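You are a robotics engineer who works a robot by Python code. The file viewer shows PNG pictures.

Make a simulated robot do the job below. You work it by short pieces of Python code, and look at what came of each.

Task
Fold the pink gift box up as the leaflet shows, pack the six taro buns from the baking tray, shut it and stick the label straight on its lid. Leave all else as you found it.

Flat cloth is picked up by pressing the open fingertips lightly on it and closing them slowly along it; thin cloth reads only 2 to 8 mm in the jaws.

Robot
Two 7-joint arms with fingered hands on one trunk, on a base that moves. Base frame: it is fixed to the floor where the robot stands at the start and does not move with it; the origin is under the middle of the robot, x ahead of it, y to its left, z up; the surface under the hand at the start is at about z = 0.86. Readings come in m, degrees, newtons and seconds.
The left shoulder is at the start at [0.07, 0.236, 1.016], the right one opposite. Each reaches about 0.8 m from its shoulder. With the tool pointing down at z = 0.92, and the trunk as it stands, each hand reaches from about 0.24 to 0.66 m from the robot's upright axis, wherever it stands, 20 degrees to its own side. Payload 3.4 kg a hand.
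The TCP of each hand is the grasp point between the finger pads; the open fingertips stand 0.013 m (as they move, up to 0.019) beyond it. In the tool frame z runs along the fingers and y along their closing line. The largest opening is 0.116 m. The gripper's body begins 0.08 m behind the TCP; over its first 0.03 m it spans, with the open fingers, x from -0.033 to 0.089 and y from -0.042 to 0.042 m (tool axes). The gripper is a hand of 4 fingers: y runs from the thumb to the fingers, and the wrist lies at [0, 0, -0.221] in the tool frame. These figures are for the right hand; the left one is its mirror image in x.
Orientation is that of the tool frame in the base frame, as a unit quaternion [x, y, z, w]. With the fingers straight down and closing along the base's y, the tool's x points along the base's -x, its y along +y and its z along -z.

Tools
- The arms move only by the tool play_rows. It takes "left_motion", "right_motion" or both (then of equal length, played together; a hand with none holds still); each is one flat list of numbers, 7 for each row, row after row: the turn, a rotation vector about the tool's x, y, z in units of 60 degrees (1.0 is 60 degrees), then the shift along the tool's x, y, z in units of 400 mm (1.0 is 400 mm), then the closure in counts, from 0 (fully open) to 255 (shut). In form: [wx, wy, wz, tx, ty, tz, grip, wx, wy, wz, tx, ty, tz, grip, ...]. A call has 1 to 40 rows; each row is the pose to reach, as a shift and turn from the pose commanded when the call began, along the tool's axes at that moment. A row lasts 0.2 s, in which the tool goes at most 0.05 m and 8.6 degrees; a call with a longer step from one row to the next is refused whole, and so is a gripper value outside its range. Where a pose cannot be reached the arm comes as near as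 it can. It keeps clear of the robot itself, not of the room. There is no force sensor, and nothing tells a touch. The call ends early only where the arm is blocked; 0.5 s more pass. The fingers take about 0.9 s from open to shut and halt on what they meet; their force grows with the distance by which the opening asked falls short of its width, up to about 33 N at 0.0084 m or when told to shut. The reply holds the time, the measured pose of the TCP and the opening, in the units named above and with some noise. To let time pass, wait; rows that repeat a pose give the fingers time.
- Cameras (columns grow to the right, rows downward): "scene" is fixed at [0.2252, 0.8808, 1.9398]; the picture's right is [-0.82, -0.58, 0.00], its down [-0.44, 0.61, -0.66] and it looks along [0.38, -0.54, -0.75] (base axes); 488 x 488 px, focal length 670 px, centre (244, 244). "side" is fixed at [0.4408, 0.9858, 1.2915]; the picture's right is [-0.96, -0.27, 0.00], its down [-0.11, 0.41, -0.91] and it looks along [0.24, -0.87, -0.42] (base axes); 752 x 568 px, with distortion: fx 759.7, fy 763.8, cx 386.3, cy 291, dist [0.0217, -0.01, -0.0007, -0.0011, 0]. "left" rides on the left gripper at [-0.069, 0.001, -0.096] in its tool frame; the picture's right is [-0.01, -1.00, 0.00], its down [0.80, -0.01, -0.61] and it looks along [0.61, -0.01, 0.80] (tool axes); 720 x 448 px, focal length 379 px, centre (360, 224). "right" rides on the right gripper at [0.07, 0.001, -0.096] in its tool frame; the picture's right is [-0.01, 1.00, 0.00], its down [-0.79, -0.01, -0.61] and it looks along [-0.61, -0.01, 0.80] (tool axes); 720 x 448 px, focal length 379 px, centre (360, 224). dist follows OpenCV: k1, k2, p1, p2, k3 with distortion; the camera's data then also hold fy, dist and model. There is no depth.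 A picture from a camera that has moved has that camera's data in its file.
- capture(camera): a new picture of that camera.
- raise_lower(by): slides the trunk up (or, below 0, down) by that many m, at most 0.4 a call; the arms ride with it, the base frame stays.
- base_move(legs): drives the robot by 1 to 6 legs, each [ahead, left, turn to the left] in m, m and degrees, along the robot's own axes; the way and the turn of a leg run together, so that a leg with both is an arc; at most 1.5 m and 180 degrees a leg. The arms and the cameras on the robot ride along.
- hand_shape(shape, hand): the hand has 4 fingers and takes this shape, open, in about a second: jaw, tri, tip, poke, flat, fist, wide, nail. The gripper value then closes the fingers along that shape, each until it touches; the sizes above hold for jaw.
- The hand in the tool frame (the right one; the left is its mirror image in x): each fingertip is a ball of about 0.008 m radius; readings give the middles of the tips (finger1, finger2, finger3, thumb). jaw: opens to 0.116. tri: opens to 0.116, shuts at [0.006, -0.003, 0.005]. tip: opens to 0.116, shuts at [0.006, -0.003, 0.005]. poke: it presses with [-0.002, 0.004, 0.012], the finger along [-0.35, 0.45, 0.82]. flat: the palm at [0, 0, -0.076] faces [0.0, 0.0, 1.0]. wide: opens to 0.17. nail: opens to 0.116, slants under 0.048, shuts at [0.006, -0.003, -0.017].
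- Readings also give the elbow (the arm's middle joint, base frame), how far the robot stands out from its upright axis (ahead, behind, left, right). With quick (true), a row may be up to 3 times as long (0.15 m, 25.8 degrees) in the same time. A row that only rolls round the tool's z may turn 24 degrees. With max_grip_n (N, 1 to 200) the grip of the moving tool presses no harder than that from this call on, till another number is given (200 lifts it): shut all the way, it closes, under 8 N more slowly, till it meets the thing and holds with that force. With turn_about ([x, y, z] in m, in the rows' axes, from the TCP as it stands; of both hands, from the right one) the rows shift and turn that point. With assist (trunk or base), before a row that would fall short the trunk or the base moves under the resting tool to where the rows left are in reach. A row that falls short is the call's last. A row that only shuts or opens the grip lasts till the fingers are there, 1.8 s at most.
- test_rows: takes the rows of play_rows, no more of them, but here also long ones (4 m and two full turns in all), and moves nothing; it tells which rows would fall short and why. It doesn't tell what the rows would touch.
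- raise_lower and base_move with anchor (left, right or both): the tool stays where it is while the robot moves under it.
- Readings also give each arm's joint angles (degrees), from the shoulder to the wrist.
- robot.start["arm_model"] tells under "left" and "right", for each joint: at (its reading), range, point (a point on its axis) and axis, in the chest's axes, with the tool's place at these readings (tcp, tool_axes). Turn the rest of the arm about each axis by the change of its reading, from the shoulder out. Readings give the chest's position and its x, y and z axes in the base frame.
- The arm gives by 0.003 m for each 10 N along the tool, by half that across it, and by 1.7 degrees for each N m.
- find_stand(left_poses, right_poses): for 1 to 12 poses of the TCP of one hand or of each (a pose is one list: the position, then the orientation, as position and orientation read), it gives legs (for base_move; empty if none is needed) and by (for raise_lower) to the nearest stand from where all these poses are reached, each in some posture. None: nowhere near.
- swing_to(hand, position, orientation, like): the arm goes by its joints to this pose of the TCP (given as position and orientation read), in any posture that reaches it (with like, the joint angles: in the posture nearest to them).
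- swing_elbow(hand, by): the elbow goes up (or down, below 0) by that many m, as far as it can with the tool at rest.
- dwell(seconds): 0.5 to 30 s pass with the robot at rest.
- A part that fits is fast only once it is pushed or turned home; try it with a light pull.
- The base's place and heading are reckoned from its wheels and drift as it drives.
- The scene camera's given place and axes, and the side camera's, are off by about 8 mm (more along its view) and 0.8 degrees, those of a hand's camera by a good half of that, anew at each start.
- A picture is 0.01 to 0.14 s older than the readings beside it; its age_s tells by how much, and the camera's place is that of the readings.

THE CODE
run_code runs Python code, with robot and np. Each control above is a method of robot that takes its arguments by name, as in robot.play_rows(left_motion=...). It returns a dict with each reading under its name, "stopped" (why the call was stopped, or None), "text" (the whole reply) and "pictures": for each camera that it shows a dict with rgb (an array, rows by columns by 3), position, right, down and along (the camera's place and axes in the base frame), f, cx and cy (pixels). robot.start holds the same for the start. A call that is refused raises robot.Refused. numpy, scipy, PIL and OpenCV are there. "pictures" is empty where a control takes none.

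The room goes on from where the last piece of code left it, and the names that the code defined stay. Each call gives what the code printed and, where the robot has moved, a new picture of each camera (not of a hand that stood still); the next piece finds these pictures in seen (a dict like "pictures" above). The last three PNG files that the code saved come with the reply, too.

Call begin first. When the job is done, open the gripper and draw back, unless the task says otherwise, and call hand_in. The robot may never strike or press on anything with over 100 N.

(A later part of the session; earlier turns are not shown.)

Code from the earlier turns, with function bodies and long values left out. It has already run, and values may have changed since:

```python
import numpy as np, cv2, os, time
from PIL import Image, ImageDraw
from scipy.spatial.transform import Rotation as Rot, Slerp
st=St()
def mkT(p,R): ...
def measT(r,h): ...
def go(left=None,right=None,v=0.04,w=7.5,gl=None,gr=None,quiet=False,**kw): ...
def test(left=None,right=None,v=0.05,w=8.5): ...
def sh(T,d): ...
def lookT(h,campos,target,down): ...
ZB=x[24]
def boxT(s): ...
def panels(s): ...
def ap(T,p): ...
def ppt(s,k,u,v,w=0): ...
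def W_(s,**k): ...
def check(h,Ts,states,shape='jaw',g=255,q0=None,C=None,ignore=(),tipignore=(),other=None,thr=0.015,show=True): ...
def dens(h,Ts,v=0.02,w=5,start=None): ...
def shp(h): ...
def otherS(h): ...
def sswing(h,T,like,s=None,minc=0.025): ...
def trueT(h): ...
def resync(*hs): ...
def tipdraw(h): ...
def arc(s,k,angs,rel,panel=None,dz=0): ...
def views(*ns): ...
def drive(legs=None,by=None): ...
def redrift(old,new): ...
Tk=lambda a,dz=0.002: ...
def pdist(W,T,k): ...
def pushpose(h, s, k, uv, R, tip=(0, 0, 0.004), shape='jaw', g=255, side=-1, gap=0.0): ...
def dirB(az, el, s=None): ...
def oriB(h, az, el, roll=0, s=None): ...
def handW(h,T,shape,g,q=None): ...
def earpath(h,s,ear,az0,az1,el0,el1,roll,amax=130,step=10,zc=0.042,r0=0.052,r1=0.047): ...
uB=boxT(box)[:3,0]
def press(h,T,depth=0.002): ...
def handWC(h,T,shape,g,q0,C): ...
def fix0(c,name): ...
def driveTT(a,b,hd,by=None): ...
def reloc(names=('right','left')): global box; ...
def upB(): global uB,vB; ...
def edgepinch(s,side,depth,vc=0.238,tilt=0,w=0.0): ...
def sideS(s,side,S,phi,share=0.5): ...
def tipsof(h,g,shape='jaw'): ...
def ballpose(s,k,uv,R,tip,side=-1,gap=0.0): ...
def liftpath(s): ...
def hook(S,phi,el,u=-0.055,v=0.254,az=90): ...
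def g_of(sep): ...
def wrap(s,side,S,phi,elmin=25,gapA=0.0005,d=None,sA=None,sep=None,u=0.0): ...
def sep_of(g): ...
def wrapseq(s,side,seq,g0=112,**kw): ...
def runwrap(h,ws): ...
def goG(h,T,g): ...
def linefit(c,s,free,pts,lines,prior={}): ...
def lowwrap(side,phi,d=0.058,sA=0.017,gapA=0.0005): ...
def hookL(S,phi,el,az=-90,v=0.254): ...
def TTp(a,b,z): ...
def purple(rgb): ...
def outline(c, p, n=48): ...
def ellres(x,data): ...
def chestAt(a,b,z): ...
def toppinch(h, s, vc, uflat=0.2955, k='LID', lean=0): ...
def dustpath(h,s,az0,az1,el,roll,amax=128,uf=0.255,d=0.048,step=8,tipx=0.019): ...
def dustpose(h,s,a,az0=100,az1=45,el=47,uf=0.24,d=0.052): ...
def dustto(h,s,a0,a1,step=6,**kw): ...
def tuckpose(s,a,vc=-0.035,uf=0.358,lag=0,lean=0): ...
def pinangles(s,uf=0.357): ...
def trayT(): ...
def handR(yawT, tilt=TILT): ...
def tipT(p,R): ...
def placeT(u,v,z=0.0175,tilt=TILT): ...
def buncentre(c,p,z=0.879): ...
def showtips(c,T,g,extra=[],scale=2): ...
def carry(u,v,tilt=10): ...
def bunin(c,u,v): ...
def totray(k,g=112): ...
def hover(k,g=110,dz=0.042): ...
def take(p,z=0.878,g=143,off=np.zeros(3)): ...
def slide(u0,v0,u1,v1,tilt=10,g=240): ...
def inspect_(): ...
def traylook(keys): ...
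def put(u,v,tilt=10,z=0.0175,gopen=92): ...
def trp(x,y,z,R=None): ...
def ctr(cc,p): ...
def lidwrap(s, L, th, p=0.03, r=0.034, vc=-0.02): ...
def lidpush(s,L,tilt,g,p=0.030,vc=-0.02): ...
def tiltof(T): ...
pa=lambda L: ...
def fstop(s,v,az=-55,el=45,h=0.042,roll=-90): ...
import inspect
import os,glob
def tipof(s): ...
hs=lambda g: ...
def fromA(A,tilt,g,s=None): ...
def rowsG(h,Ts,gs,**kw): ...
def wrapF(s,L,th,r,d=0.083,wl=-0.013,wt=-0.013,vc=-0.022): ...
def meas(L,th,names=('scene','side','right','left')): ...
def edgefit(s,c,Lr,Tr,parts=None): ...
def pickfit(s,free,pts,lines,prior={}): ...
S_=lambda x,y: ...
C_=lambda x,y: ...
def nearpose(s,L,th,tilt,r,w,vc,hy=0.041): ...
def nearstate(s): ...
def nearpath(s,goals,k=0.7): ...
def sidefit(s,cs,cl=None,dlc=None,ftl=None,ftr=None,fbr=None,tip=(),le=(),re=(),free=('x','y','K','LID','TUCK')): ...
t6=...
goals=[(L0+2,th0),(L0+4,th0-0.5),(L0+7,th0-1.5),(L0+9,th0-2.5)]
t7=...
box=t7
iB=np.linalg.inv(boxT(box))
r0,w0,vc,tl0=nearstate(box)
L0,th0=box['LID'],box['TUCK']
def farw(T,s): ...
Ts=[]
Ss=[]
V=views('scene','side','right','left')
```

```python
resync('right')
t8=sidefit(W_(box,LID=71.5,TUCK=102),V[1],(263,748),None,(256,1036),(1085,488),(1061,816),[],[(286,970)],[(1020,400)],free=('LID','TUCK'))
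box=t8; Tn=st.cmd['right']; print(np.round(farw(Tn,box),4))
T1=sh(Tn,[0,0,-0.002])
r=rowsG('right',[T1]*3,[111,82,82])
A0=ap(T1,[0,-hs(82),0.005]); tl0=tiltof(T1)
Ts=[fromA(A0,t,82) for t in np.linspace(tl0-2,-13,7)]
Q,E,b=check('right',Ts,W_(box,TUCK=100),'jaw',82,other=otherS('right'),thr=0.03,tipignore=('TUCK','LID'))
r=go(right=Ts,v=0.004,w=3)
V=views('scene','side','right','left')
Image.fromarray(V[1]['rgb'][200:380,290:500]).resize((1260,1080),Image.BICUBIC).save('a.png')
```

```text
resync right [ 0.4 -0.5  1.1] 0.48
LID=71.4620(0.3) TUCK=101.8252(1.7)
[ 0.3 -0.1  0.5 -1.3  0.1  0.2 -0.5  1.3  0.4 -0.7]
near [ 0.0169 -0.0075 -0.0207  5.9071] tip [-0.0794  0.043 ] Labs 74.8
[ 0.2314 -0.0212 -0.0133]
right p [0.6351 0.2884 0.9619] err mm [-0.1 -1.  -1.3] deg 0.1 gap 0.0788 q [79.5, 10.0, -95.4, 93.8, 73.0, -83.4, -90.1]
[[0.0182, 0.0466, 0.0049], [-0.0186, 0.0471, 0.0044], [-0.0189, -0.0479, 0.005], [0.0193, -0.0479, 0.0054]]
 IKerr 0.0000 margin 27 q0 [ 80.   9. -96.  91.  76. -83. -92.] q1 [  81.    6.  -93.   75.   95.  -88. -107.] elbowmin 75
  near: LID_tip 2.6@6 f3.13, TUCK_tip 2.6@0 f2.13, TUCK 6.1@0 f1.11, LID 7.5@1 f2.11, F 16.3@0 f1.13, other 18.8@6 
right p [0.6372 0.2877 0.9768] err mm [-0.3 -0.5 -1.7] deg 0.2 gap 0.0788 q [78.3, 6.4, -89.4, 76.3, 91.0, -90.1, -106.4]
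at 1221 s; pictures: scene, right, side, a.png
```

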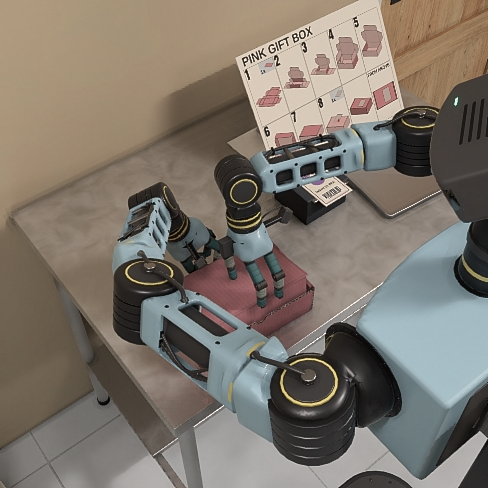

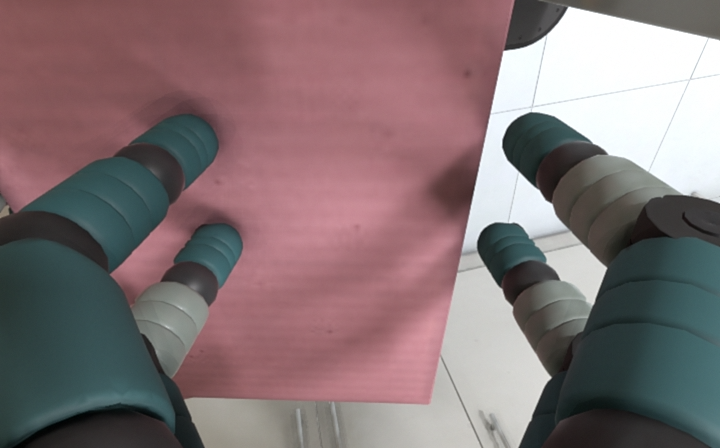

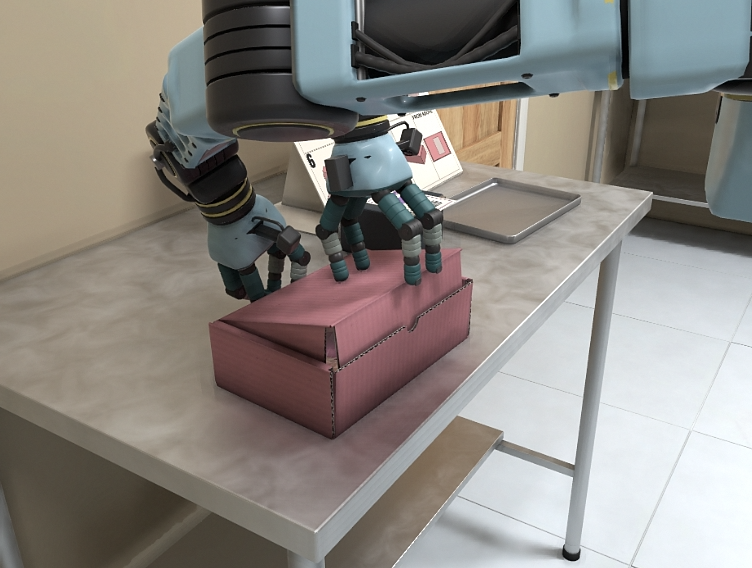

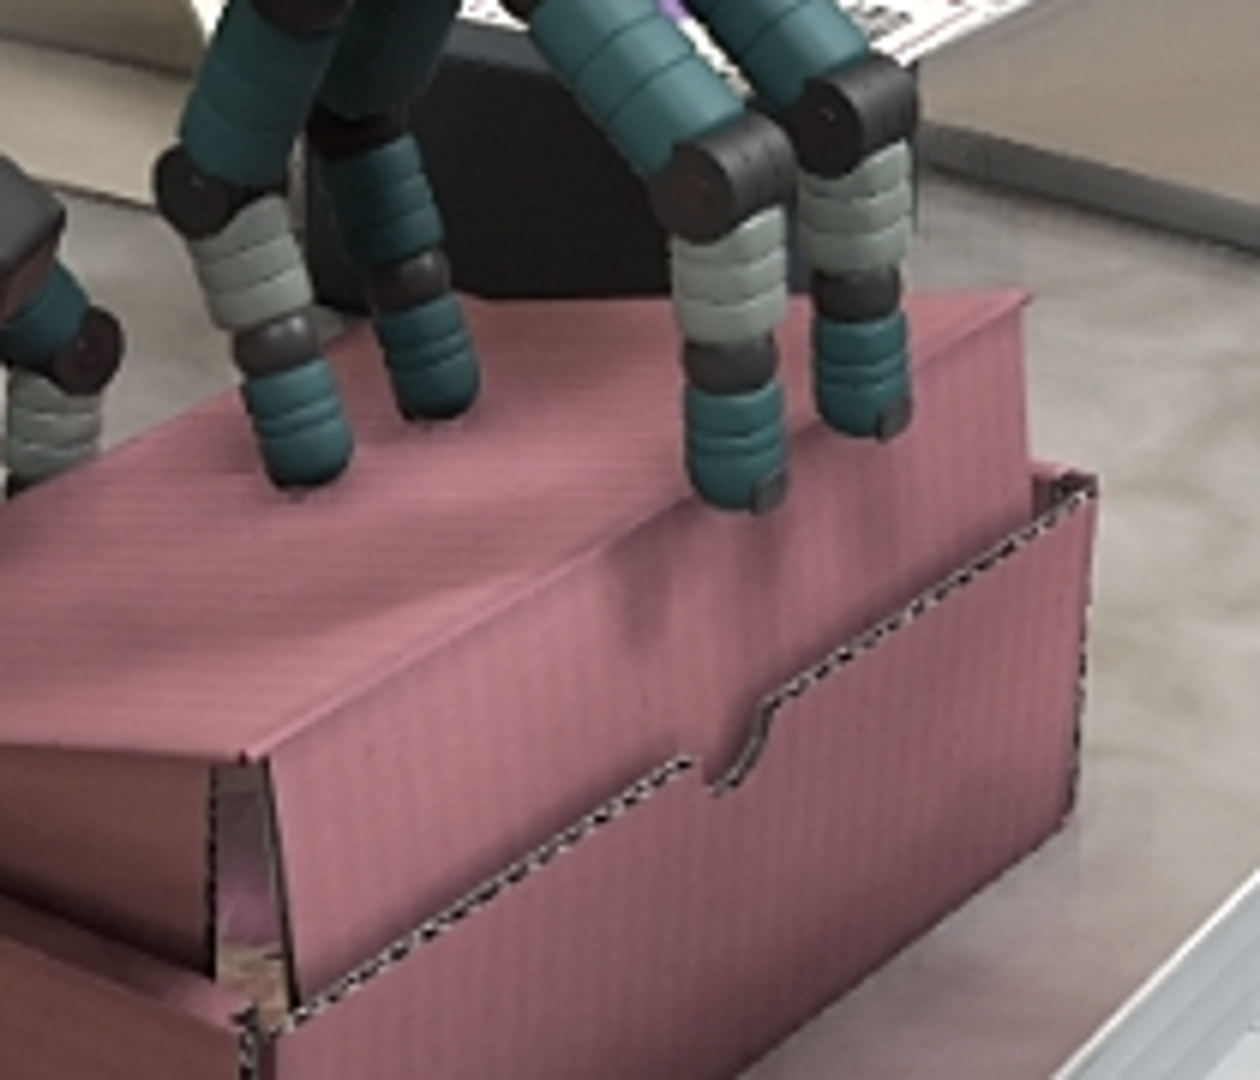

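```python
resync('right')
t9=sidefit(W_(box,LID=72,TUCK=101),V[1],(272,756),None,(264,1038),(1098,492),(1070,822),[],[(296,980)],[(1027,400)],free=('x','y','LID','TUCK'))
box=t9; upB(); Tn=st.cmd['right']
Al=ap(np.linalg.inv(panels(box)['LID'])@Tn,[0,-hs(82),0.005]); print(np.round(Al,4))
r=go(left=sh(st.cmd['left'],uB*0.008),v=0.004)
def farpose(Labs,tilt=-12): return fromA(ppt(W_(box,LID=Labs-(box['K']-90)),'LID',*Al),tilt,82)
Ts=[farpose(L,t) for L,t in ((77,-12.5),(80,-11.5),(83.5,-10))]
r=go(right=Ts,v=0.0015,w=2)
V=views('scene','side','right','left')
Image.fromarray(V[1]['rgb'][200:380,290:500]).resize((1260,1080),Image.BICUBIC).save('a.png')
print(st.last['right_fingertips'])
```

```text
resync right [ 1.6 -1.4 -1.1] 0.18
x=0.6790(0.6) y=0.2954(1.0) LID=71.6737(0.4) TUCK=101.3673(2.1)
[ 0.3 -0.1  0.5 -0.8 -0.8  0.1 -0.8  0.9  0.4 -1. ]
near [-9.60000e-03 -3.30000e-03 -2.23000e-02 -1.28323e+01] tip [-0.0799  0.0425] Labs 75.0
[ 0.2212 -0.0223 -0.0139]
left p [0.7836 0.2485 0.908 ] err mm [ 0.1 -0.1 -0.2] deg 0.4 gap 0.0001 q [80.6, 14.0, -108.6, 48.6, 123.3, -59.8, -76.4]
right p [0.6331 0.2894 0.9665] err mm [-1.9  1.   1.3] deg 0.6 gap 0.0774 q [77.7, 7.7, -90.7, 80.6, 87.5, -87.6, -103.2]
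[[0.0182, 0.0466, 0.0049], [-0.0186, 0.0471, 0.0044], [-0.0186, -0.0467, 0.0044], [0.0189, -0.0467, 0.0037]]
at 1225 s; pictures: scene, right, left, side, a.png
```

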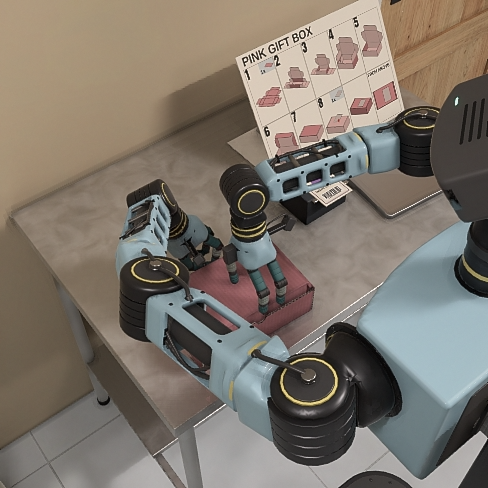

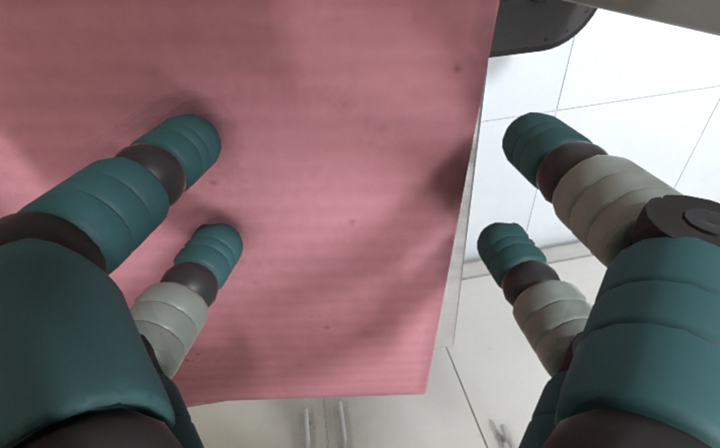

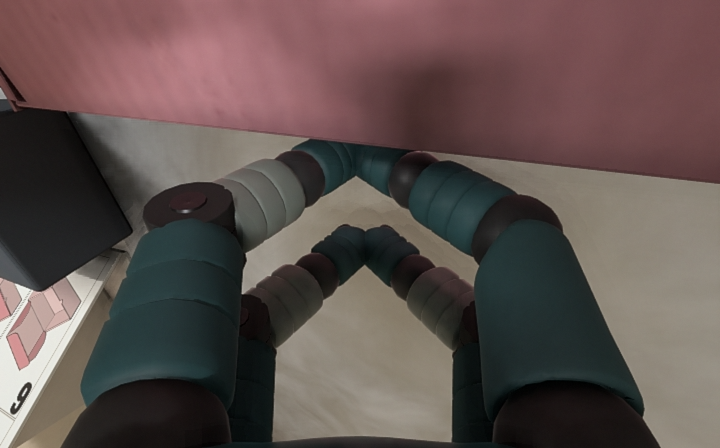

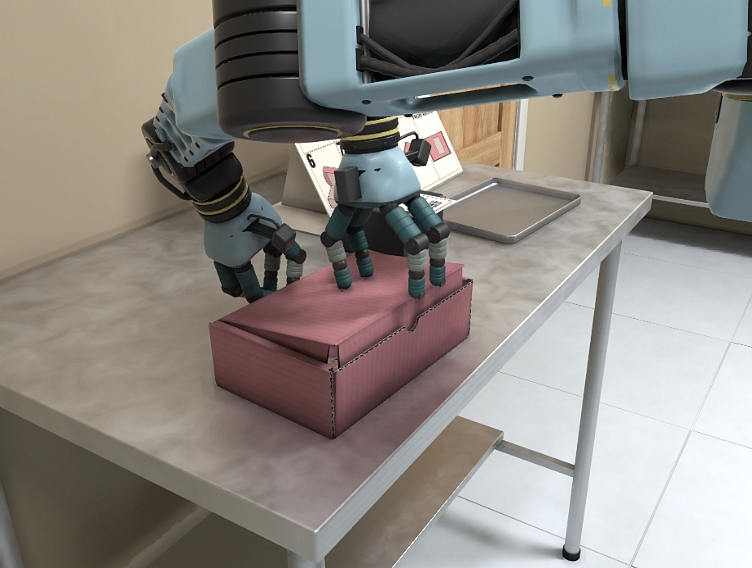

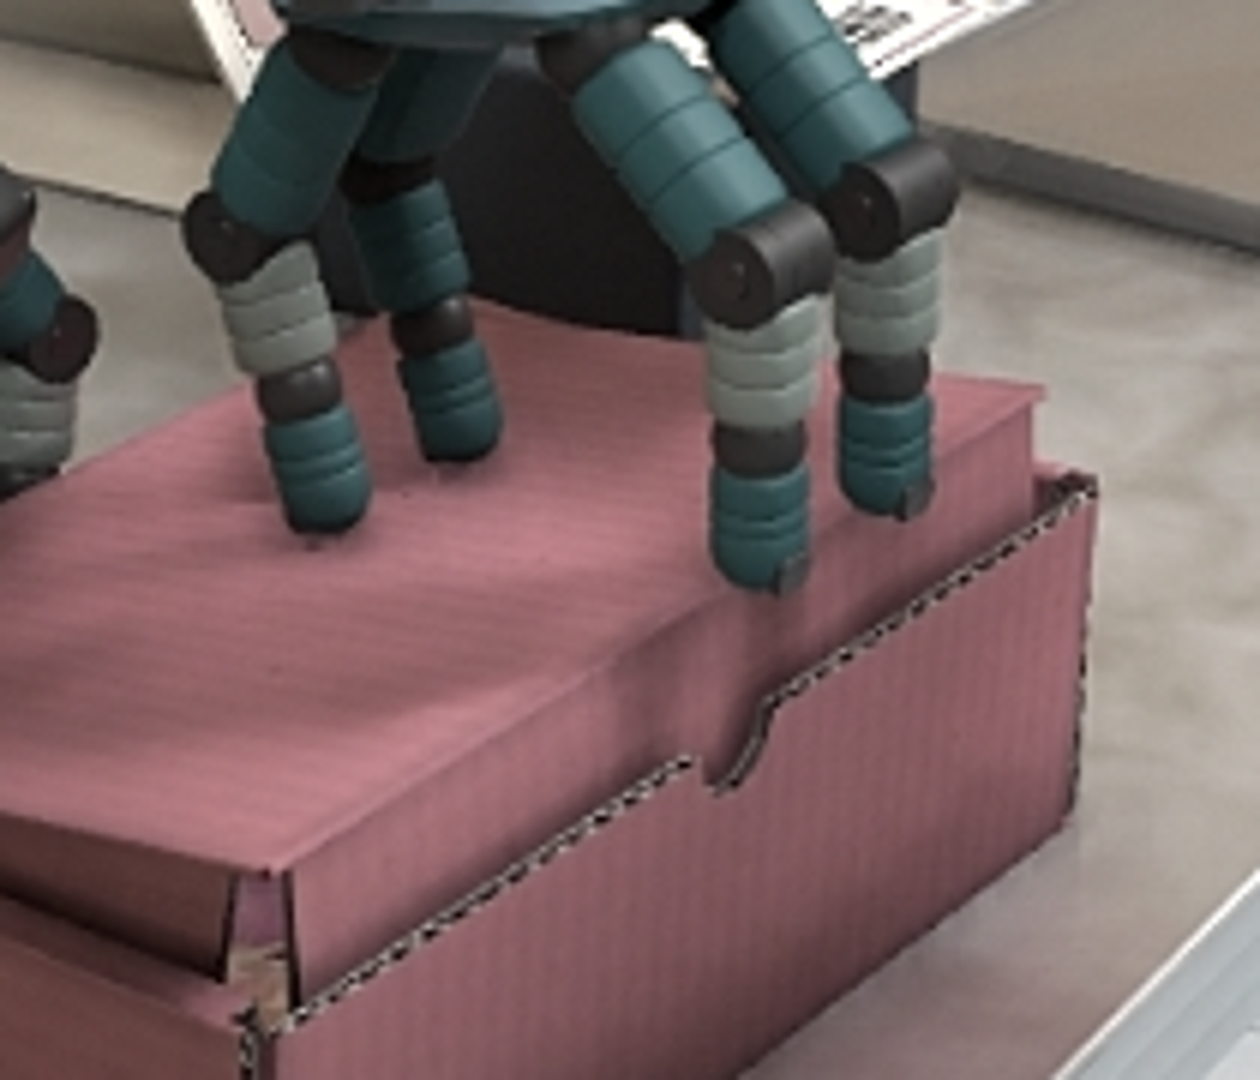

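```python
ta=sidefit(W_(box,LID=79,TUCK=97),V[1],(290,872),None,(264,1038),(1098,492),(1070,822),[],[(298,985)],[(1032,440)],free=('LID','TUCK'))
Ts=[farpose(L,t) for L,t in ((86,-10),(89,-10))]
r=go(right=Ts,v=0.001,w=2)
V=views('scene','side','right','left')
Image.fromarray(V[1]['rgb'][200:380,290:500]).resize((1260,1080),Image.BICUBIC).save('a.png')
print(st.last['right_fingertips'])
```

```text
LID=78.5623(0.4) TUCK=101.0686(3.2)
[ 1.  -0.3  0.5 -0.8 -0.8  0.1 -0.8  0.9  0.5 -1.6]
near [-1.38e-02 -2.90e-03 -2.23e-02 -1.00e+01] tip [-0.0758  0.0241] Labs 81.9
right p [0.6315 0.2889 0.9629] err mm [-2.  -0.1  4.3] deg 1.0 gap 0.0793 q [77.4, 7.6, -91.1, 80.8, 86.8, -87.3, -102.8]
[[0.0182, 0.0466, 0.0049], [-0.0186, 0.0471, 0.0044], [-0.0187, -0.0469, 0.0048], [0.0178, -0.0469, 0.005]]
at 1227 s; pictures: scene, right, side, a.png
```

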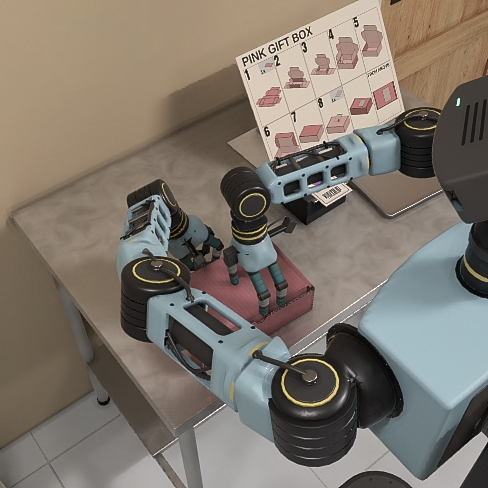

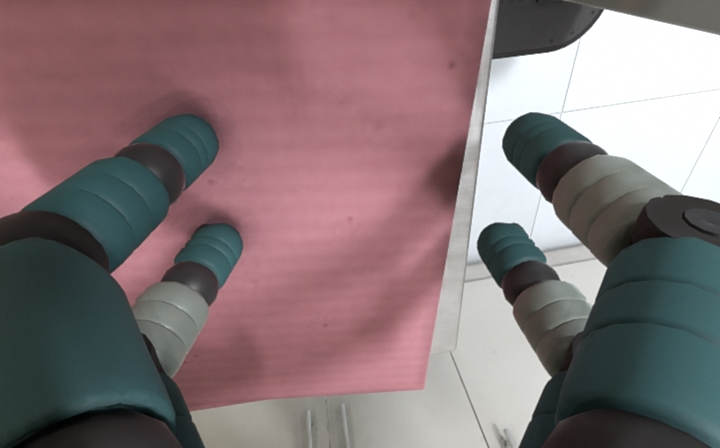

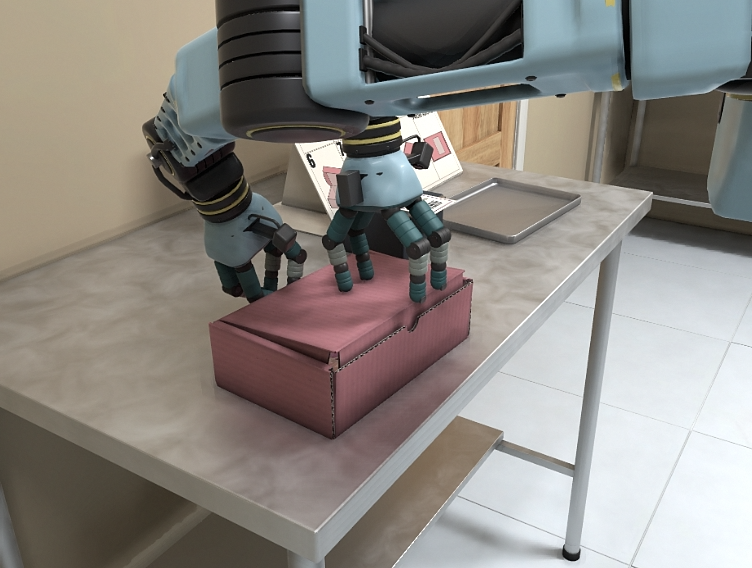

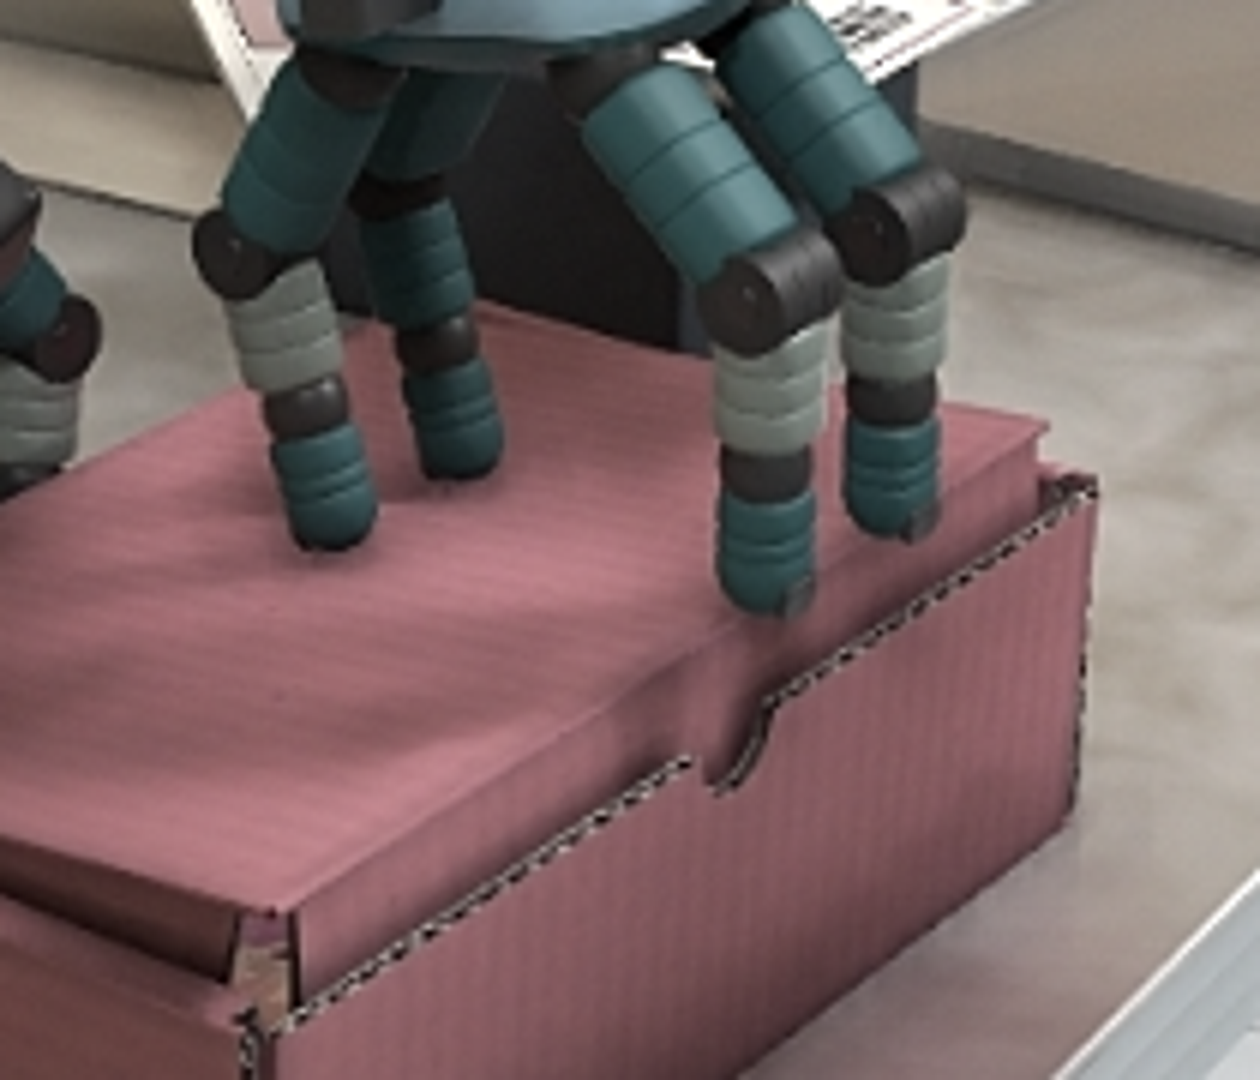

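```python
def lidgap(c):
    pass
tb=sidefit(W_(box,LID=81,TUCK=92),V[1],(294,910),None,(264,1038),(1098,492),(1070,822),[],[(300,990)],[(1038,460)],free=('K','LID','TUCK'))
def load(h='right'):
    M=trueT(h); C=st.cmd[h]; rv=np.degrees(Rot.from_matrix(C[:3,:3].T@M[:3,:3]).as_rotvec())
    print(' d(tool) mm',np.round(C[:3,:3].T@(M[:3,3]-C[:3,3])*1000,1),'rot',np.round(rv,2),'| meas',np.round(C[:3,:3].T@(measT(st.last,h)[:3,3]-C[:3,3])*1000,1),'far tip z %.4f'%(ap(M,[0,-hs(st.grip[h]),0.005])[2]-ZB))
load()
r=go(right=sh(st.cmd['right'],[0,0,-0.0025]),v=0.001)
V=views('scene','side','right','left'); load()
Image.fromarray(V[1]['rgb'][200:380,290:500]).resize((1260,1080),Image.BICUBIC).save('a.png')
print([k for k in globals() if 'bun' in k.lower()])
```

```text
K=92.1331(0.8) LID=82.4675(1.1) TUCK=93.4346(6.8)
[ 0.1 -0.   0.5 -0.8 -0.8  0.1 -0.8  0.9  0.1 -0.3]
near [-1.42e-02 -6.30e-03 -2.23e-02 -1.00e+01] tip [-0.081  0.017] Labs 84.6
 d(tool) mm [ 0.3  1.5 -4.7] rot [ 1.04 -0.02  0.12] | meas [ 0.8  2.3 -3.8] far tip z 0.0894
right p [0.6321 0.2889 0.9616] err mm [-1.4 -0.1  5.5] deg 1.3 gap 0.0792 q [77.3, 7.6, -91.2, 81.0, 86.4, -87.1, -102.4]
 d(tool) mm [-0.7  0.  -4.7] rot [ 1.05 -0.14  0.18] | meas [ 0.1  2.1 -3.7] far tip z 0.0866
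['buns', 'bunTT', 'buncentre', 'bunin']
at 1229 s; pictures: scene, side, a.png
```

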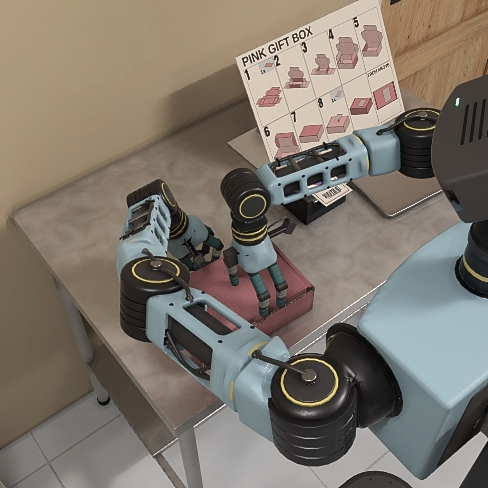

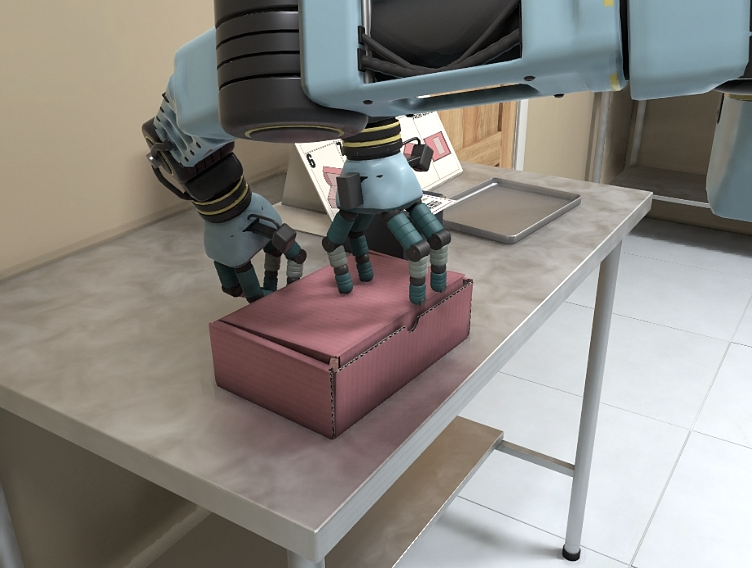

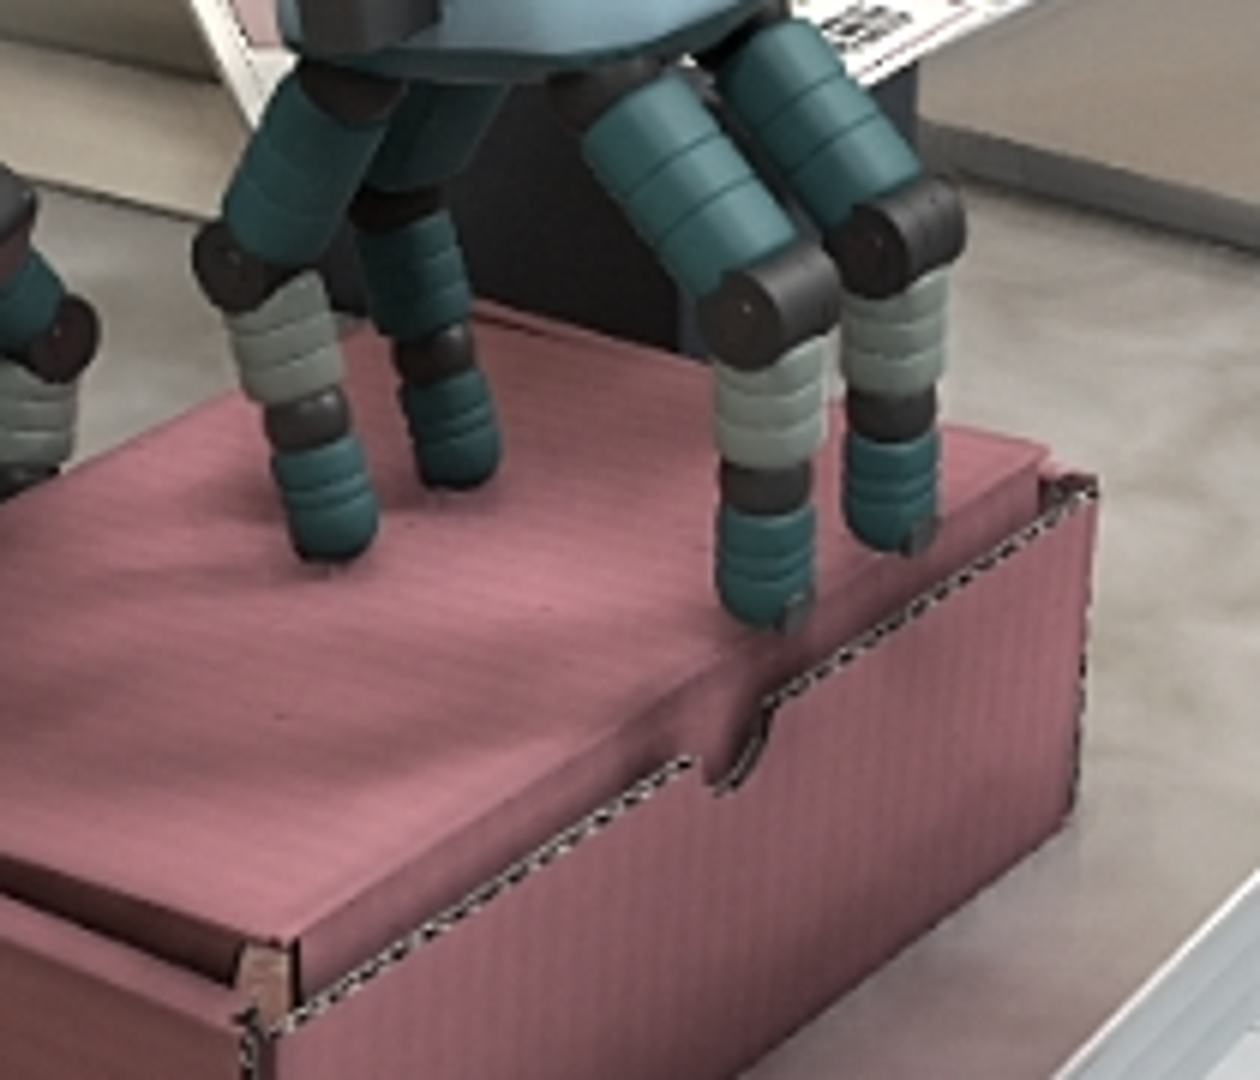

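```python
r=go(right=sh(st.cmd['right'],[0,0,-0.003]),v=0.001)
V=views('side'); load()
Image.fromarray(V[0]['rgb'][200:380,290:500]).resize((1260,1080),Image.BICUBIC).save('a.png')
M=trueT('right'); dz=(st.cmd['right'][:3,:3].T@(M[:3,3]-st.cmd['right'][:3,3]))[2]
if dz>-0.0062:
    r=go(right=sh(st.cmd['right'],[0,0,-0.002]),v=0.001)
    V=views('side'); load()
    Image.fromarray(V[0]['rgb'][200:380,290:500]).resize((1260,1080),Image.BICUBIC).save('b.png')
```

```text
right p [0.6324 0.2885 0.9556] err mm [-1.1 -0.5  2.5] deg 0.5 gap 0.0783 q [76.6, 7.5, -91.4, 80.0, 86.5, -86.7, -103.4]
 d(tool) mm [ 0.3  0.4 -2.7] rot [ 0.5  -0.05  0.16] | meas [ 0.9  1.5 -2.3] far tip z 0.0813
right p [0.6329 0.2895 0.9552] err mm [-0.6  0.5  4.1] deg 0.8 gap 0.0774 q [76.5, 7.4, -91.5, 80.0, 86.3, -86.6, -103.3]
 d(tool) mm [-0.1  1.3 -3. ] rot [ 0.67 -0.17  0.27] | meas [-0.1  1.3 -3.7] far tip z 0.0800
at 1232 s; pictures: scene, right, side, a.png, b.png
```

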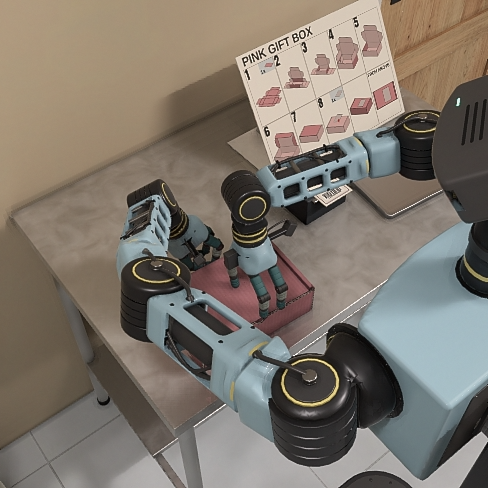

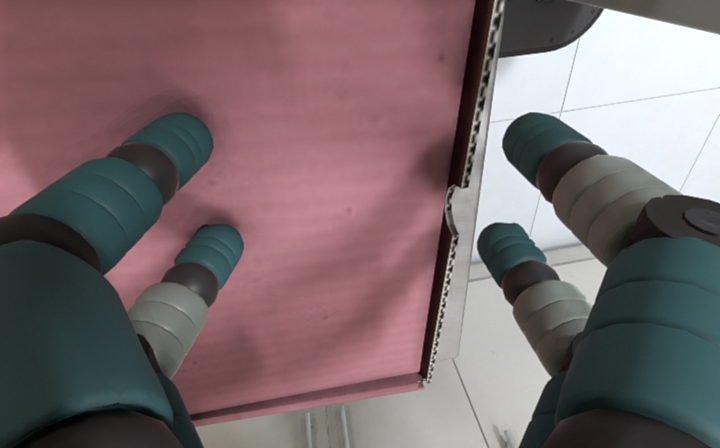

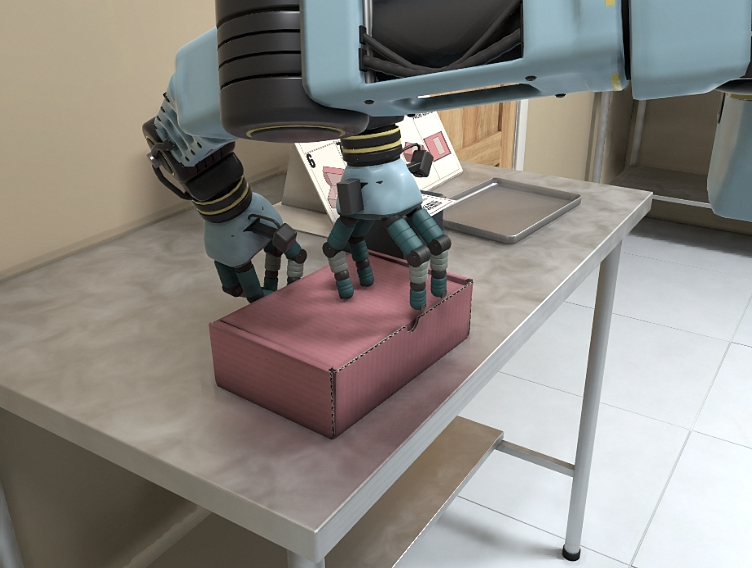

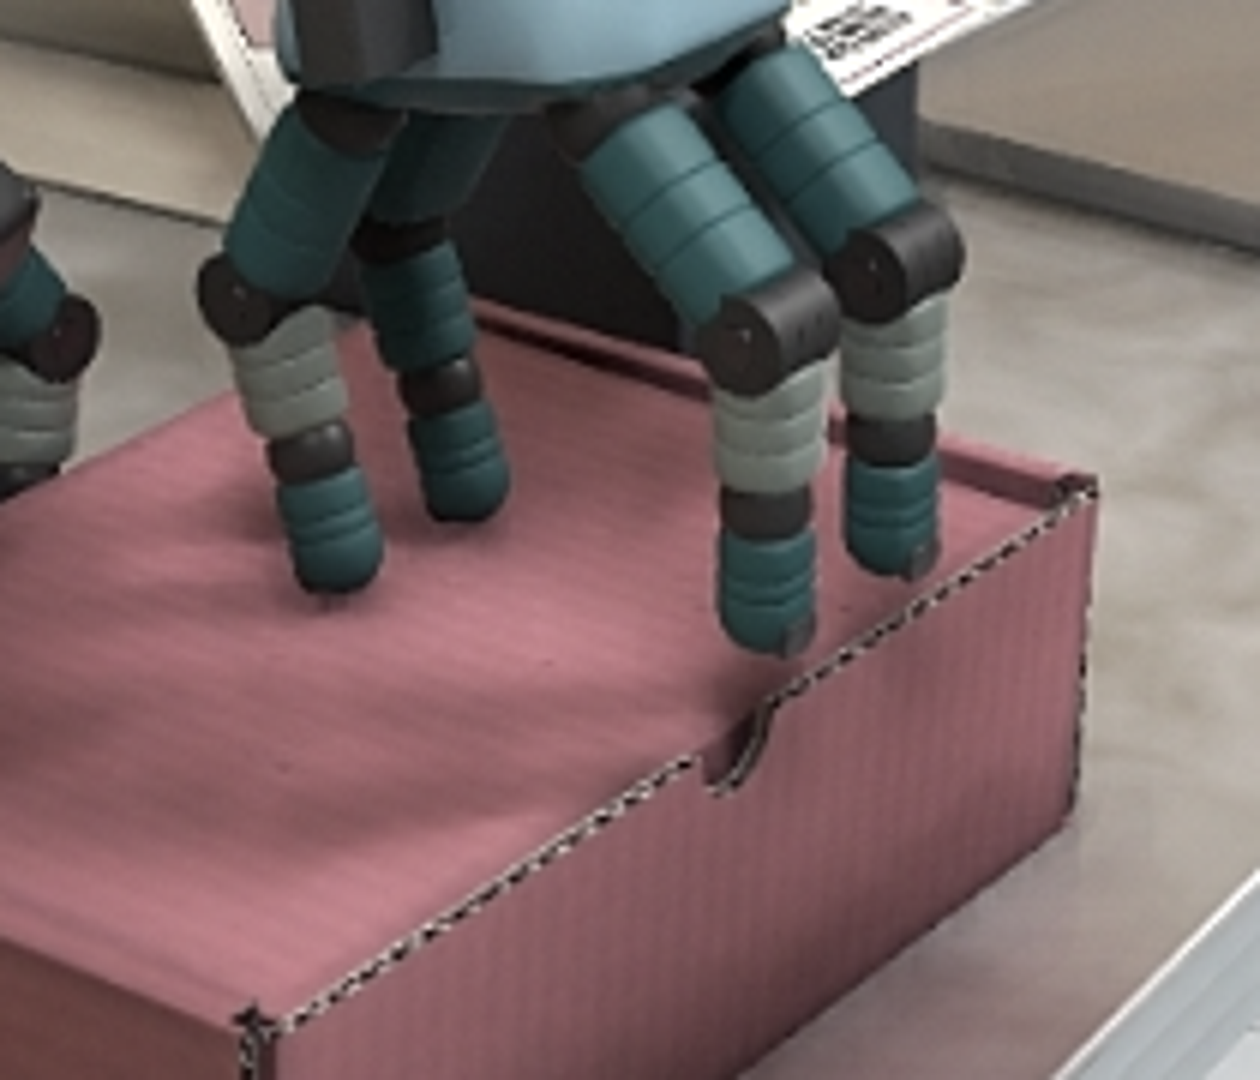

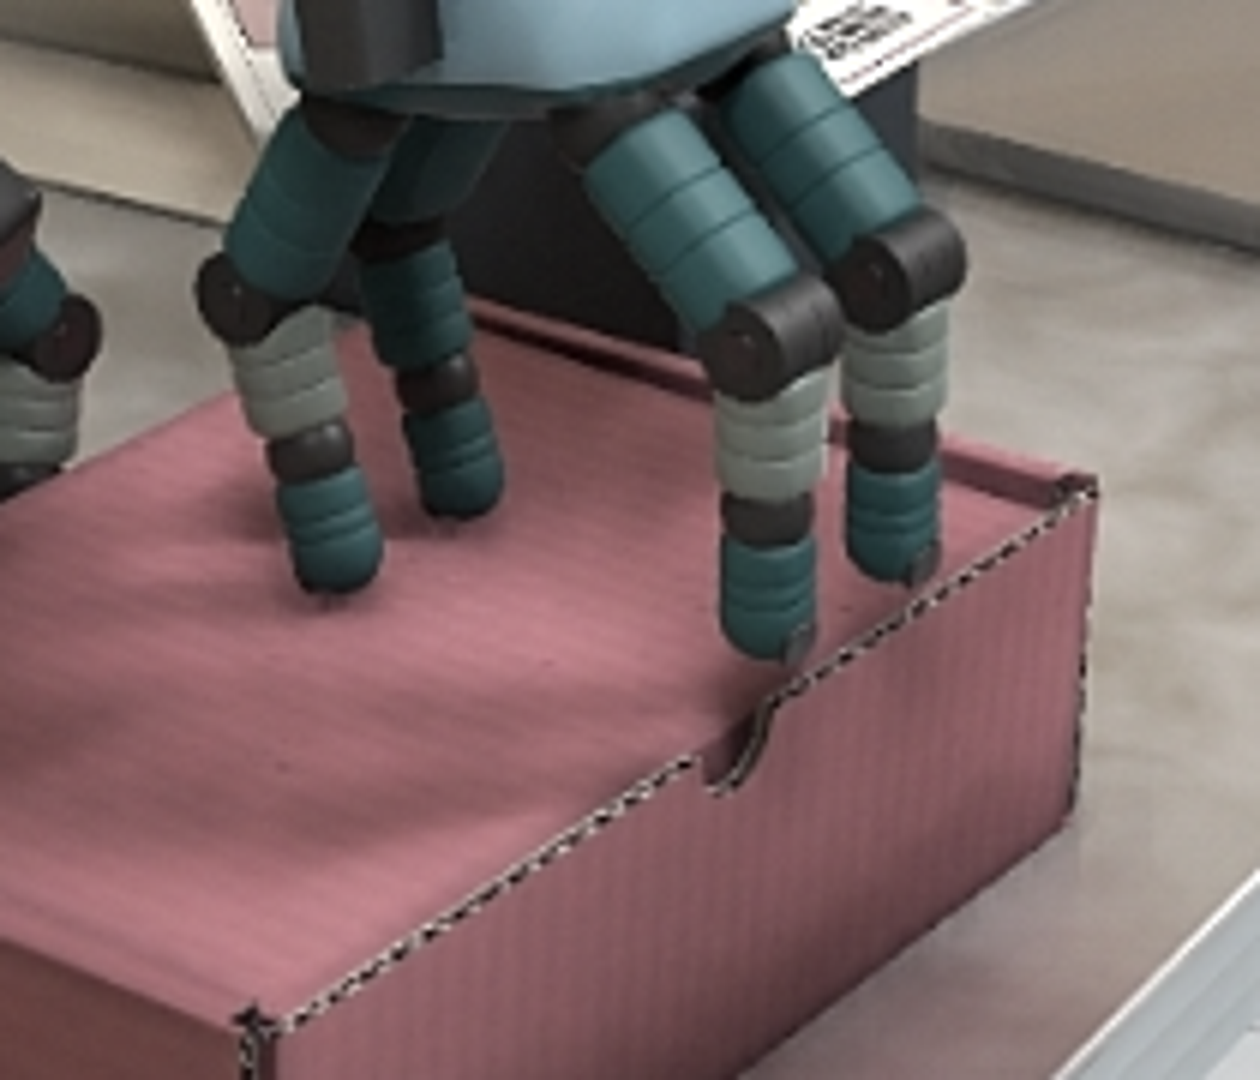

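```python
Tp=st.cmd['right']
r=go(right=sh(Tp,[0,0,0.016]),v=0.002)
robot.dwell(seconds=2)
V=views('scene','side','right')
Image.fromarray(V[1]['rgb'][200:380,290:500]).resize((1260,1080),Image.BICUBIC).save('a.png')
```

```text
right p [0.6314 0.2897 0.9672] err mm [-2.1  0.7  0.1] deg 0.3 gap 0.079 q [77.3, 7.5, -90.3, 80.4, 87.6, -88.2, -103.1]
at 1236 s; pictures: scene, right, side, a.png
```

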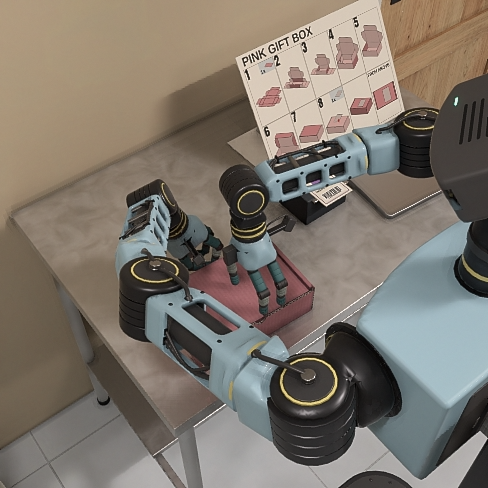

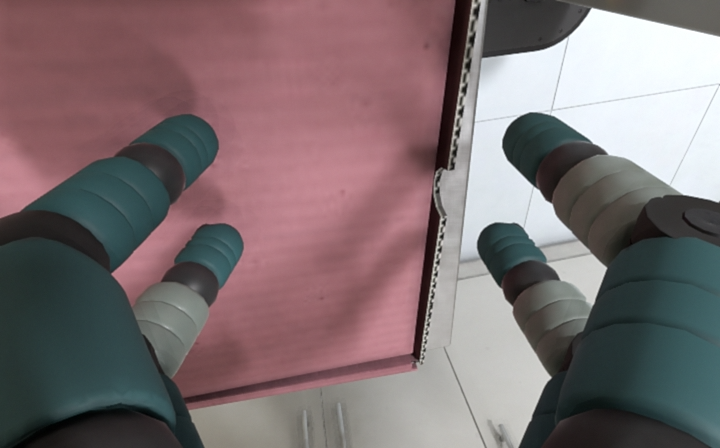

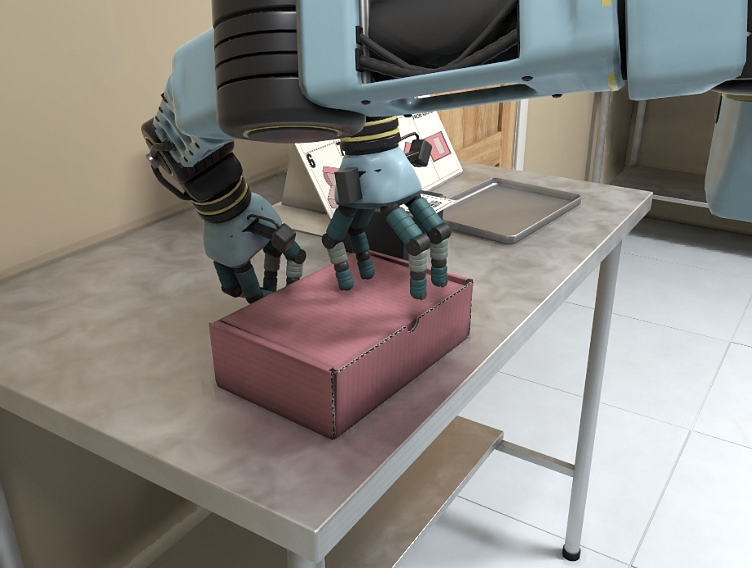

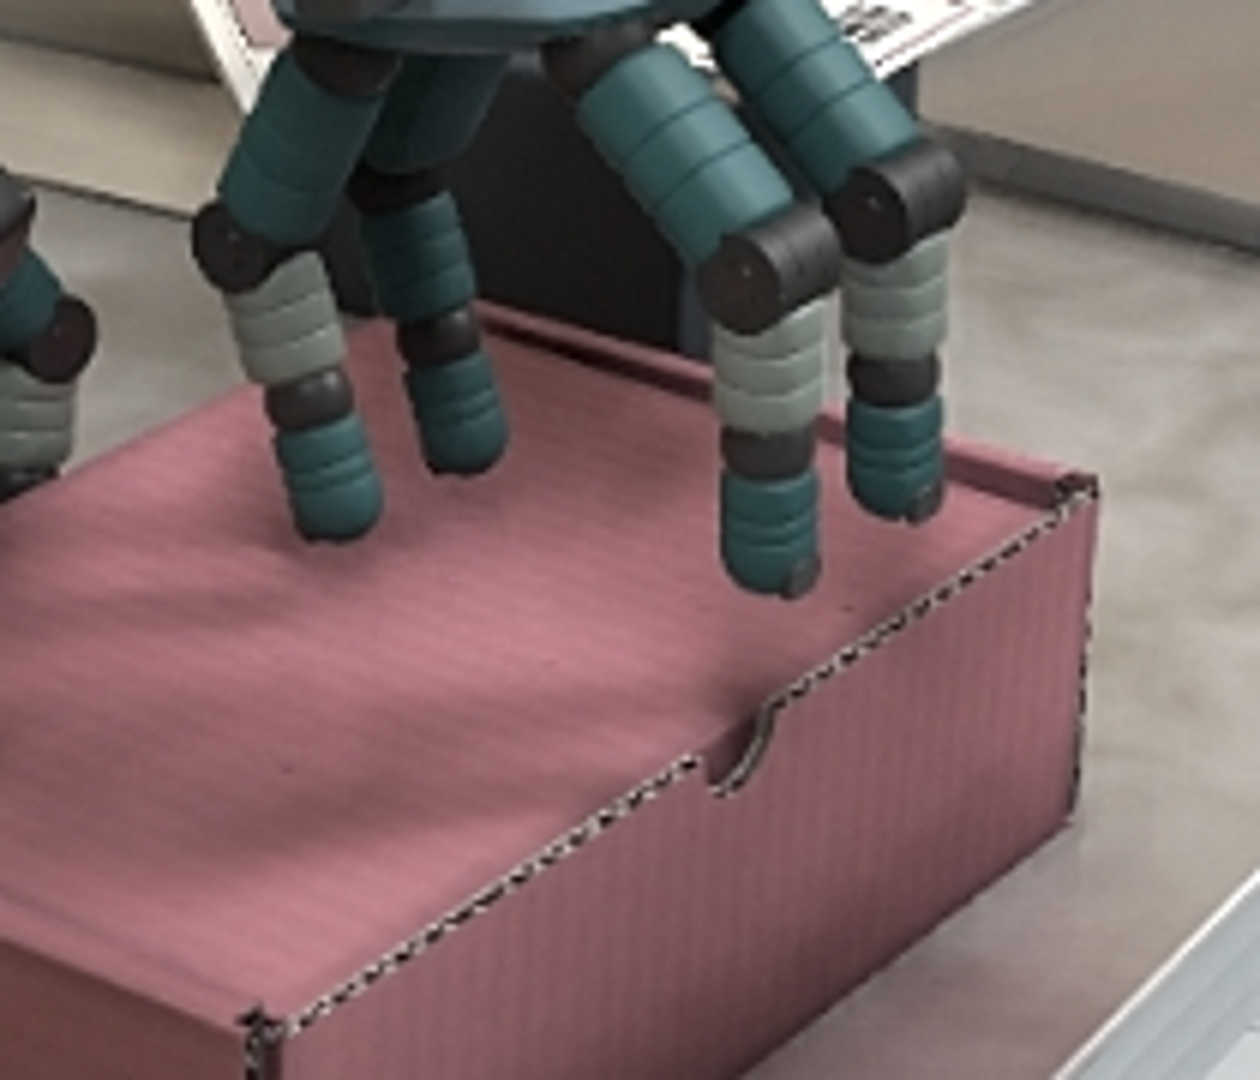

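```python
box=W_(tb,K=91.5,LID=90,TUCK=90,DL=90,DR=90); upB()
Tr=sh(st.cmd['right'],[0,0,0.09])
r=go(right=Tr,v=0.02)
path=[sh(st.cmd['left'],uB*0.008+np.array([0,0,0.01])),mkT(ap(boxT(box),[0.125,0.10,0.14]),oriB('left',-85,55,-90)),mkT(ap(boxT(box),[0.02,0.27,0.17]),oriB('left',-85,55,-90))]
Q,E,b=check('left',dens('left',path),box,'jaw',255,other=otherS('left'),thr=0.04)
t=test(left=path); print(t[:100])
if t.startswith('every'): r=go(left=path,v=0.025,w=6)
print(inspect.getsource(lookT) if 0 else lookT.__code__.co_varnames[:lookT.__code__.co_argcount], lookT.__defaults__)
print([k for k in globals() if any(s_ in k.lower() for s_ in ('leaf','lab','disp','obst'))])
print(sorted(glob.glob('*.png')))
```

```text
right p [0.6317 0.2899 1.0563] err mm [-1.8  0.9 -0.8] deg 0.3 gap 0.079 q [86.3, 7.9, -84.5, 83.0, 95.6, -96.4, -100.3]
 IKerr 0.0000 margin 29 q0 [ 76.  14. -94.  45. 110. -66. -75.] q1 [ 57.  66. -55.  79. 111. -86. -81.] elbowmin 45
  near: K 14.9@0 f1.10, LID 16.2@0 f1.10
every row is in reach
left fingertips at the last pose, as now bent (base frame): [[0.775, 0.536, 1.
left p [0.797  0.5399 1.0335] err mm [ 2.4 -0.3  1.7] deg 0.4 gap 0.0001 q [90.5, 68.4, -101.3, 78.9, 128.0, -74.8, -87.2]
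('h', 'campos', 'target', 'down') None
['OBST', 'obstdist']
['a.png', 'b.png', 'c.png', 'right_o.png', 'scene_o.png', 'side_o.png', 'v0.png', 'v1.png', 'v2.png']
at 1242 s; pictures: scene, right, left, side
```

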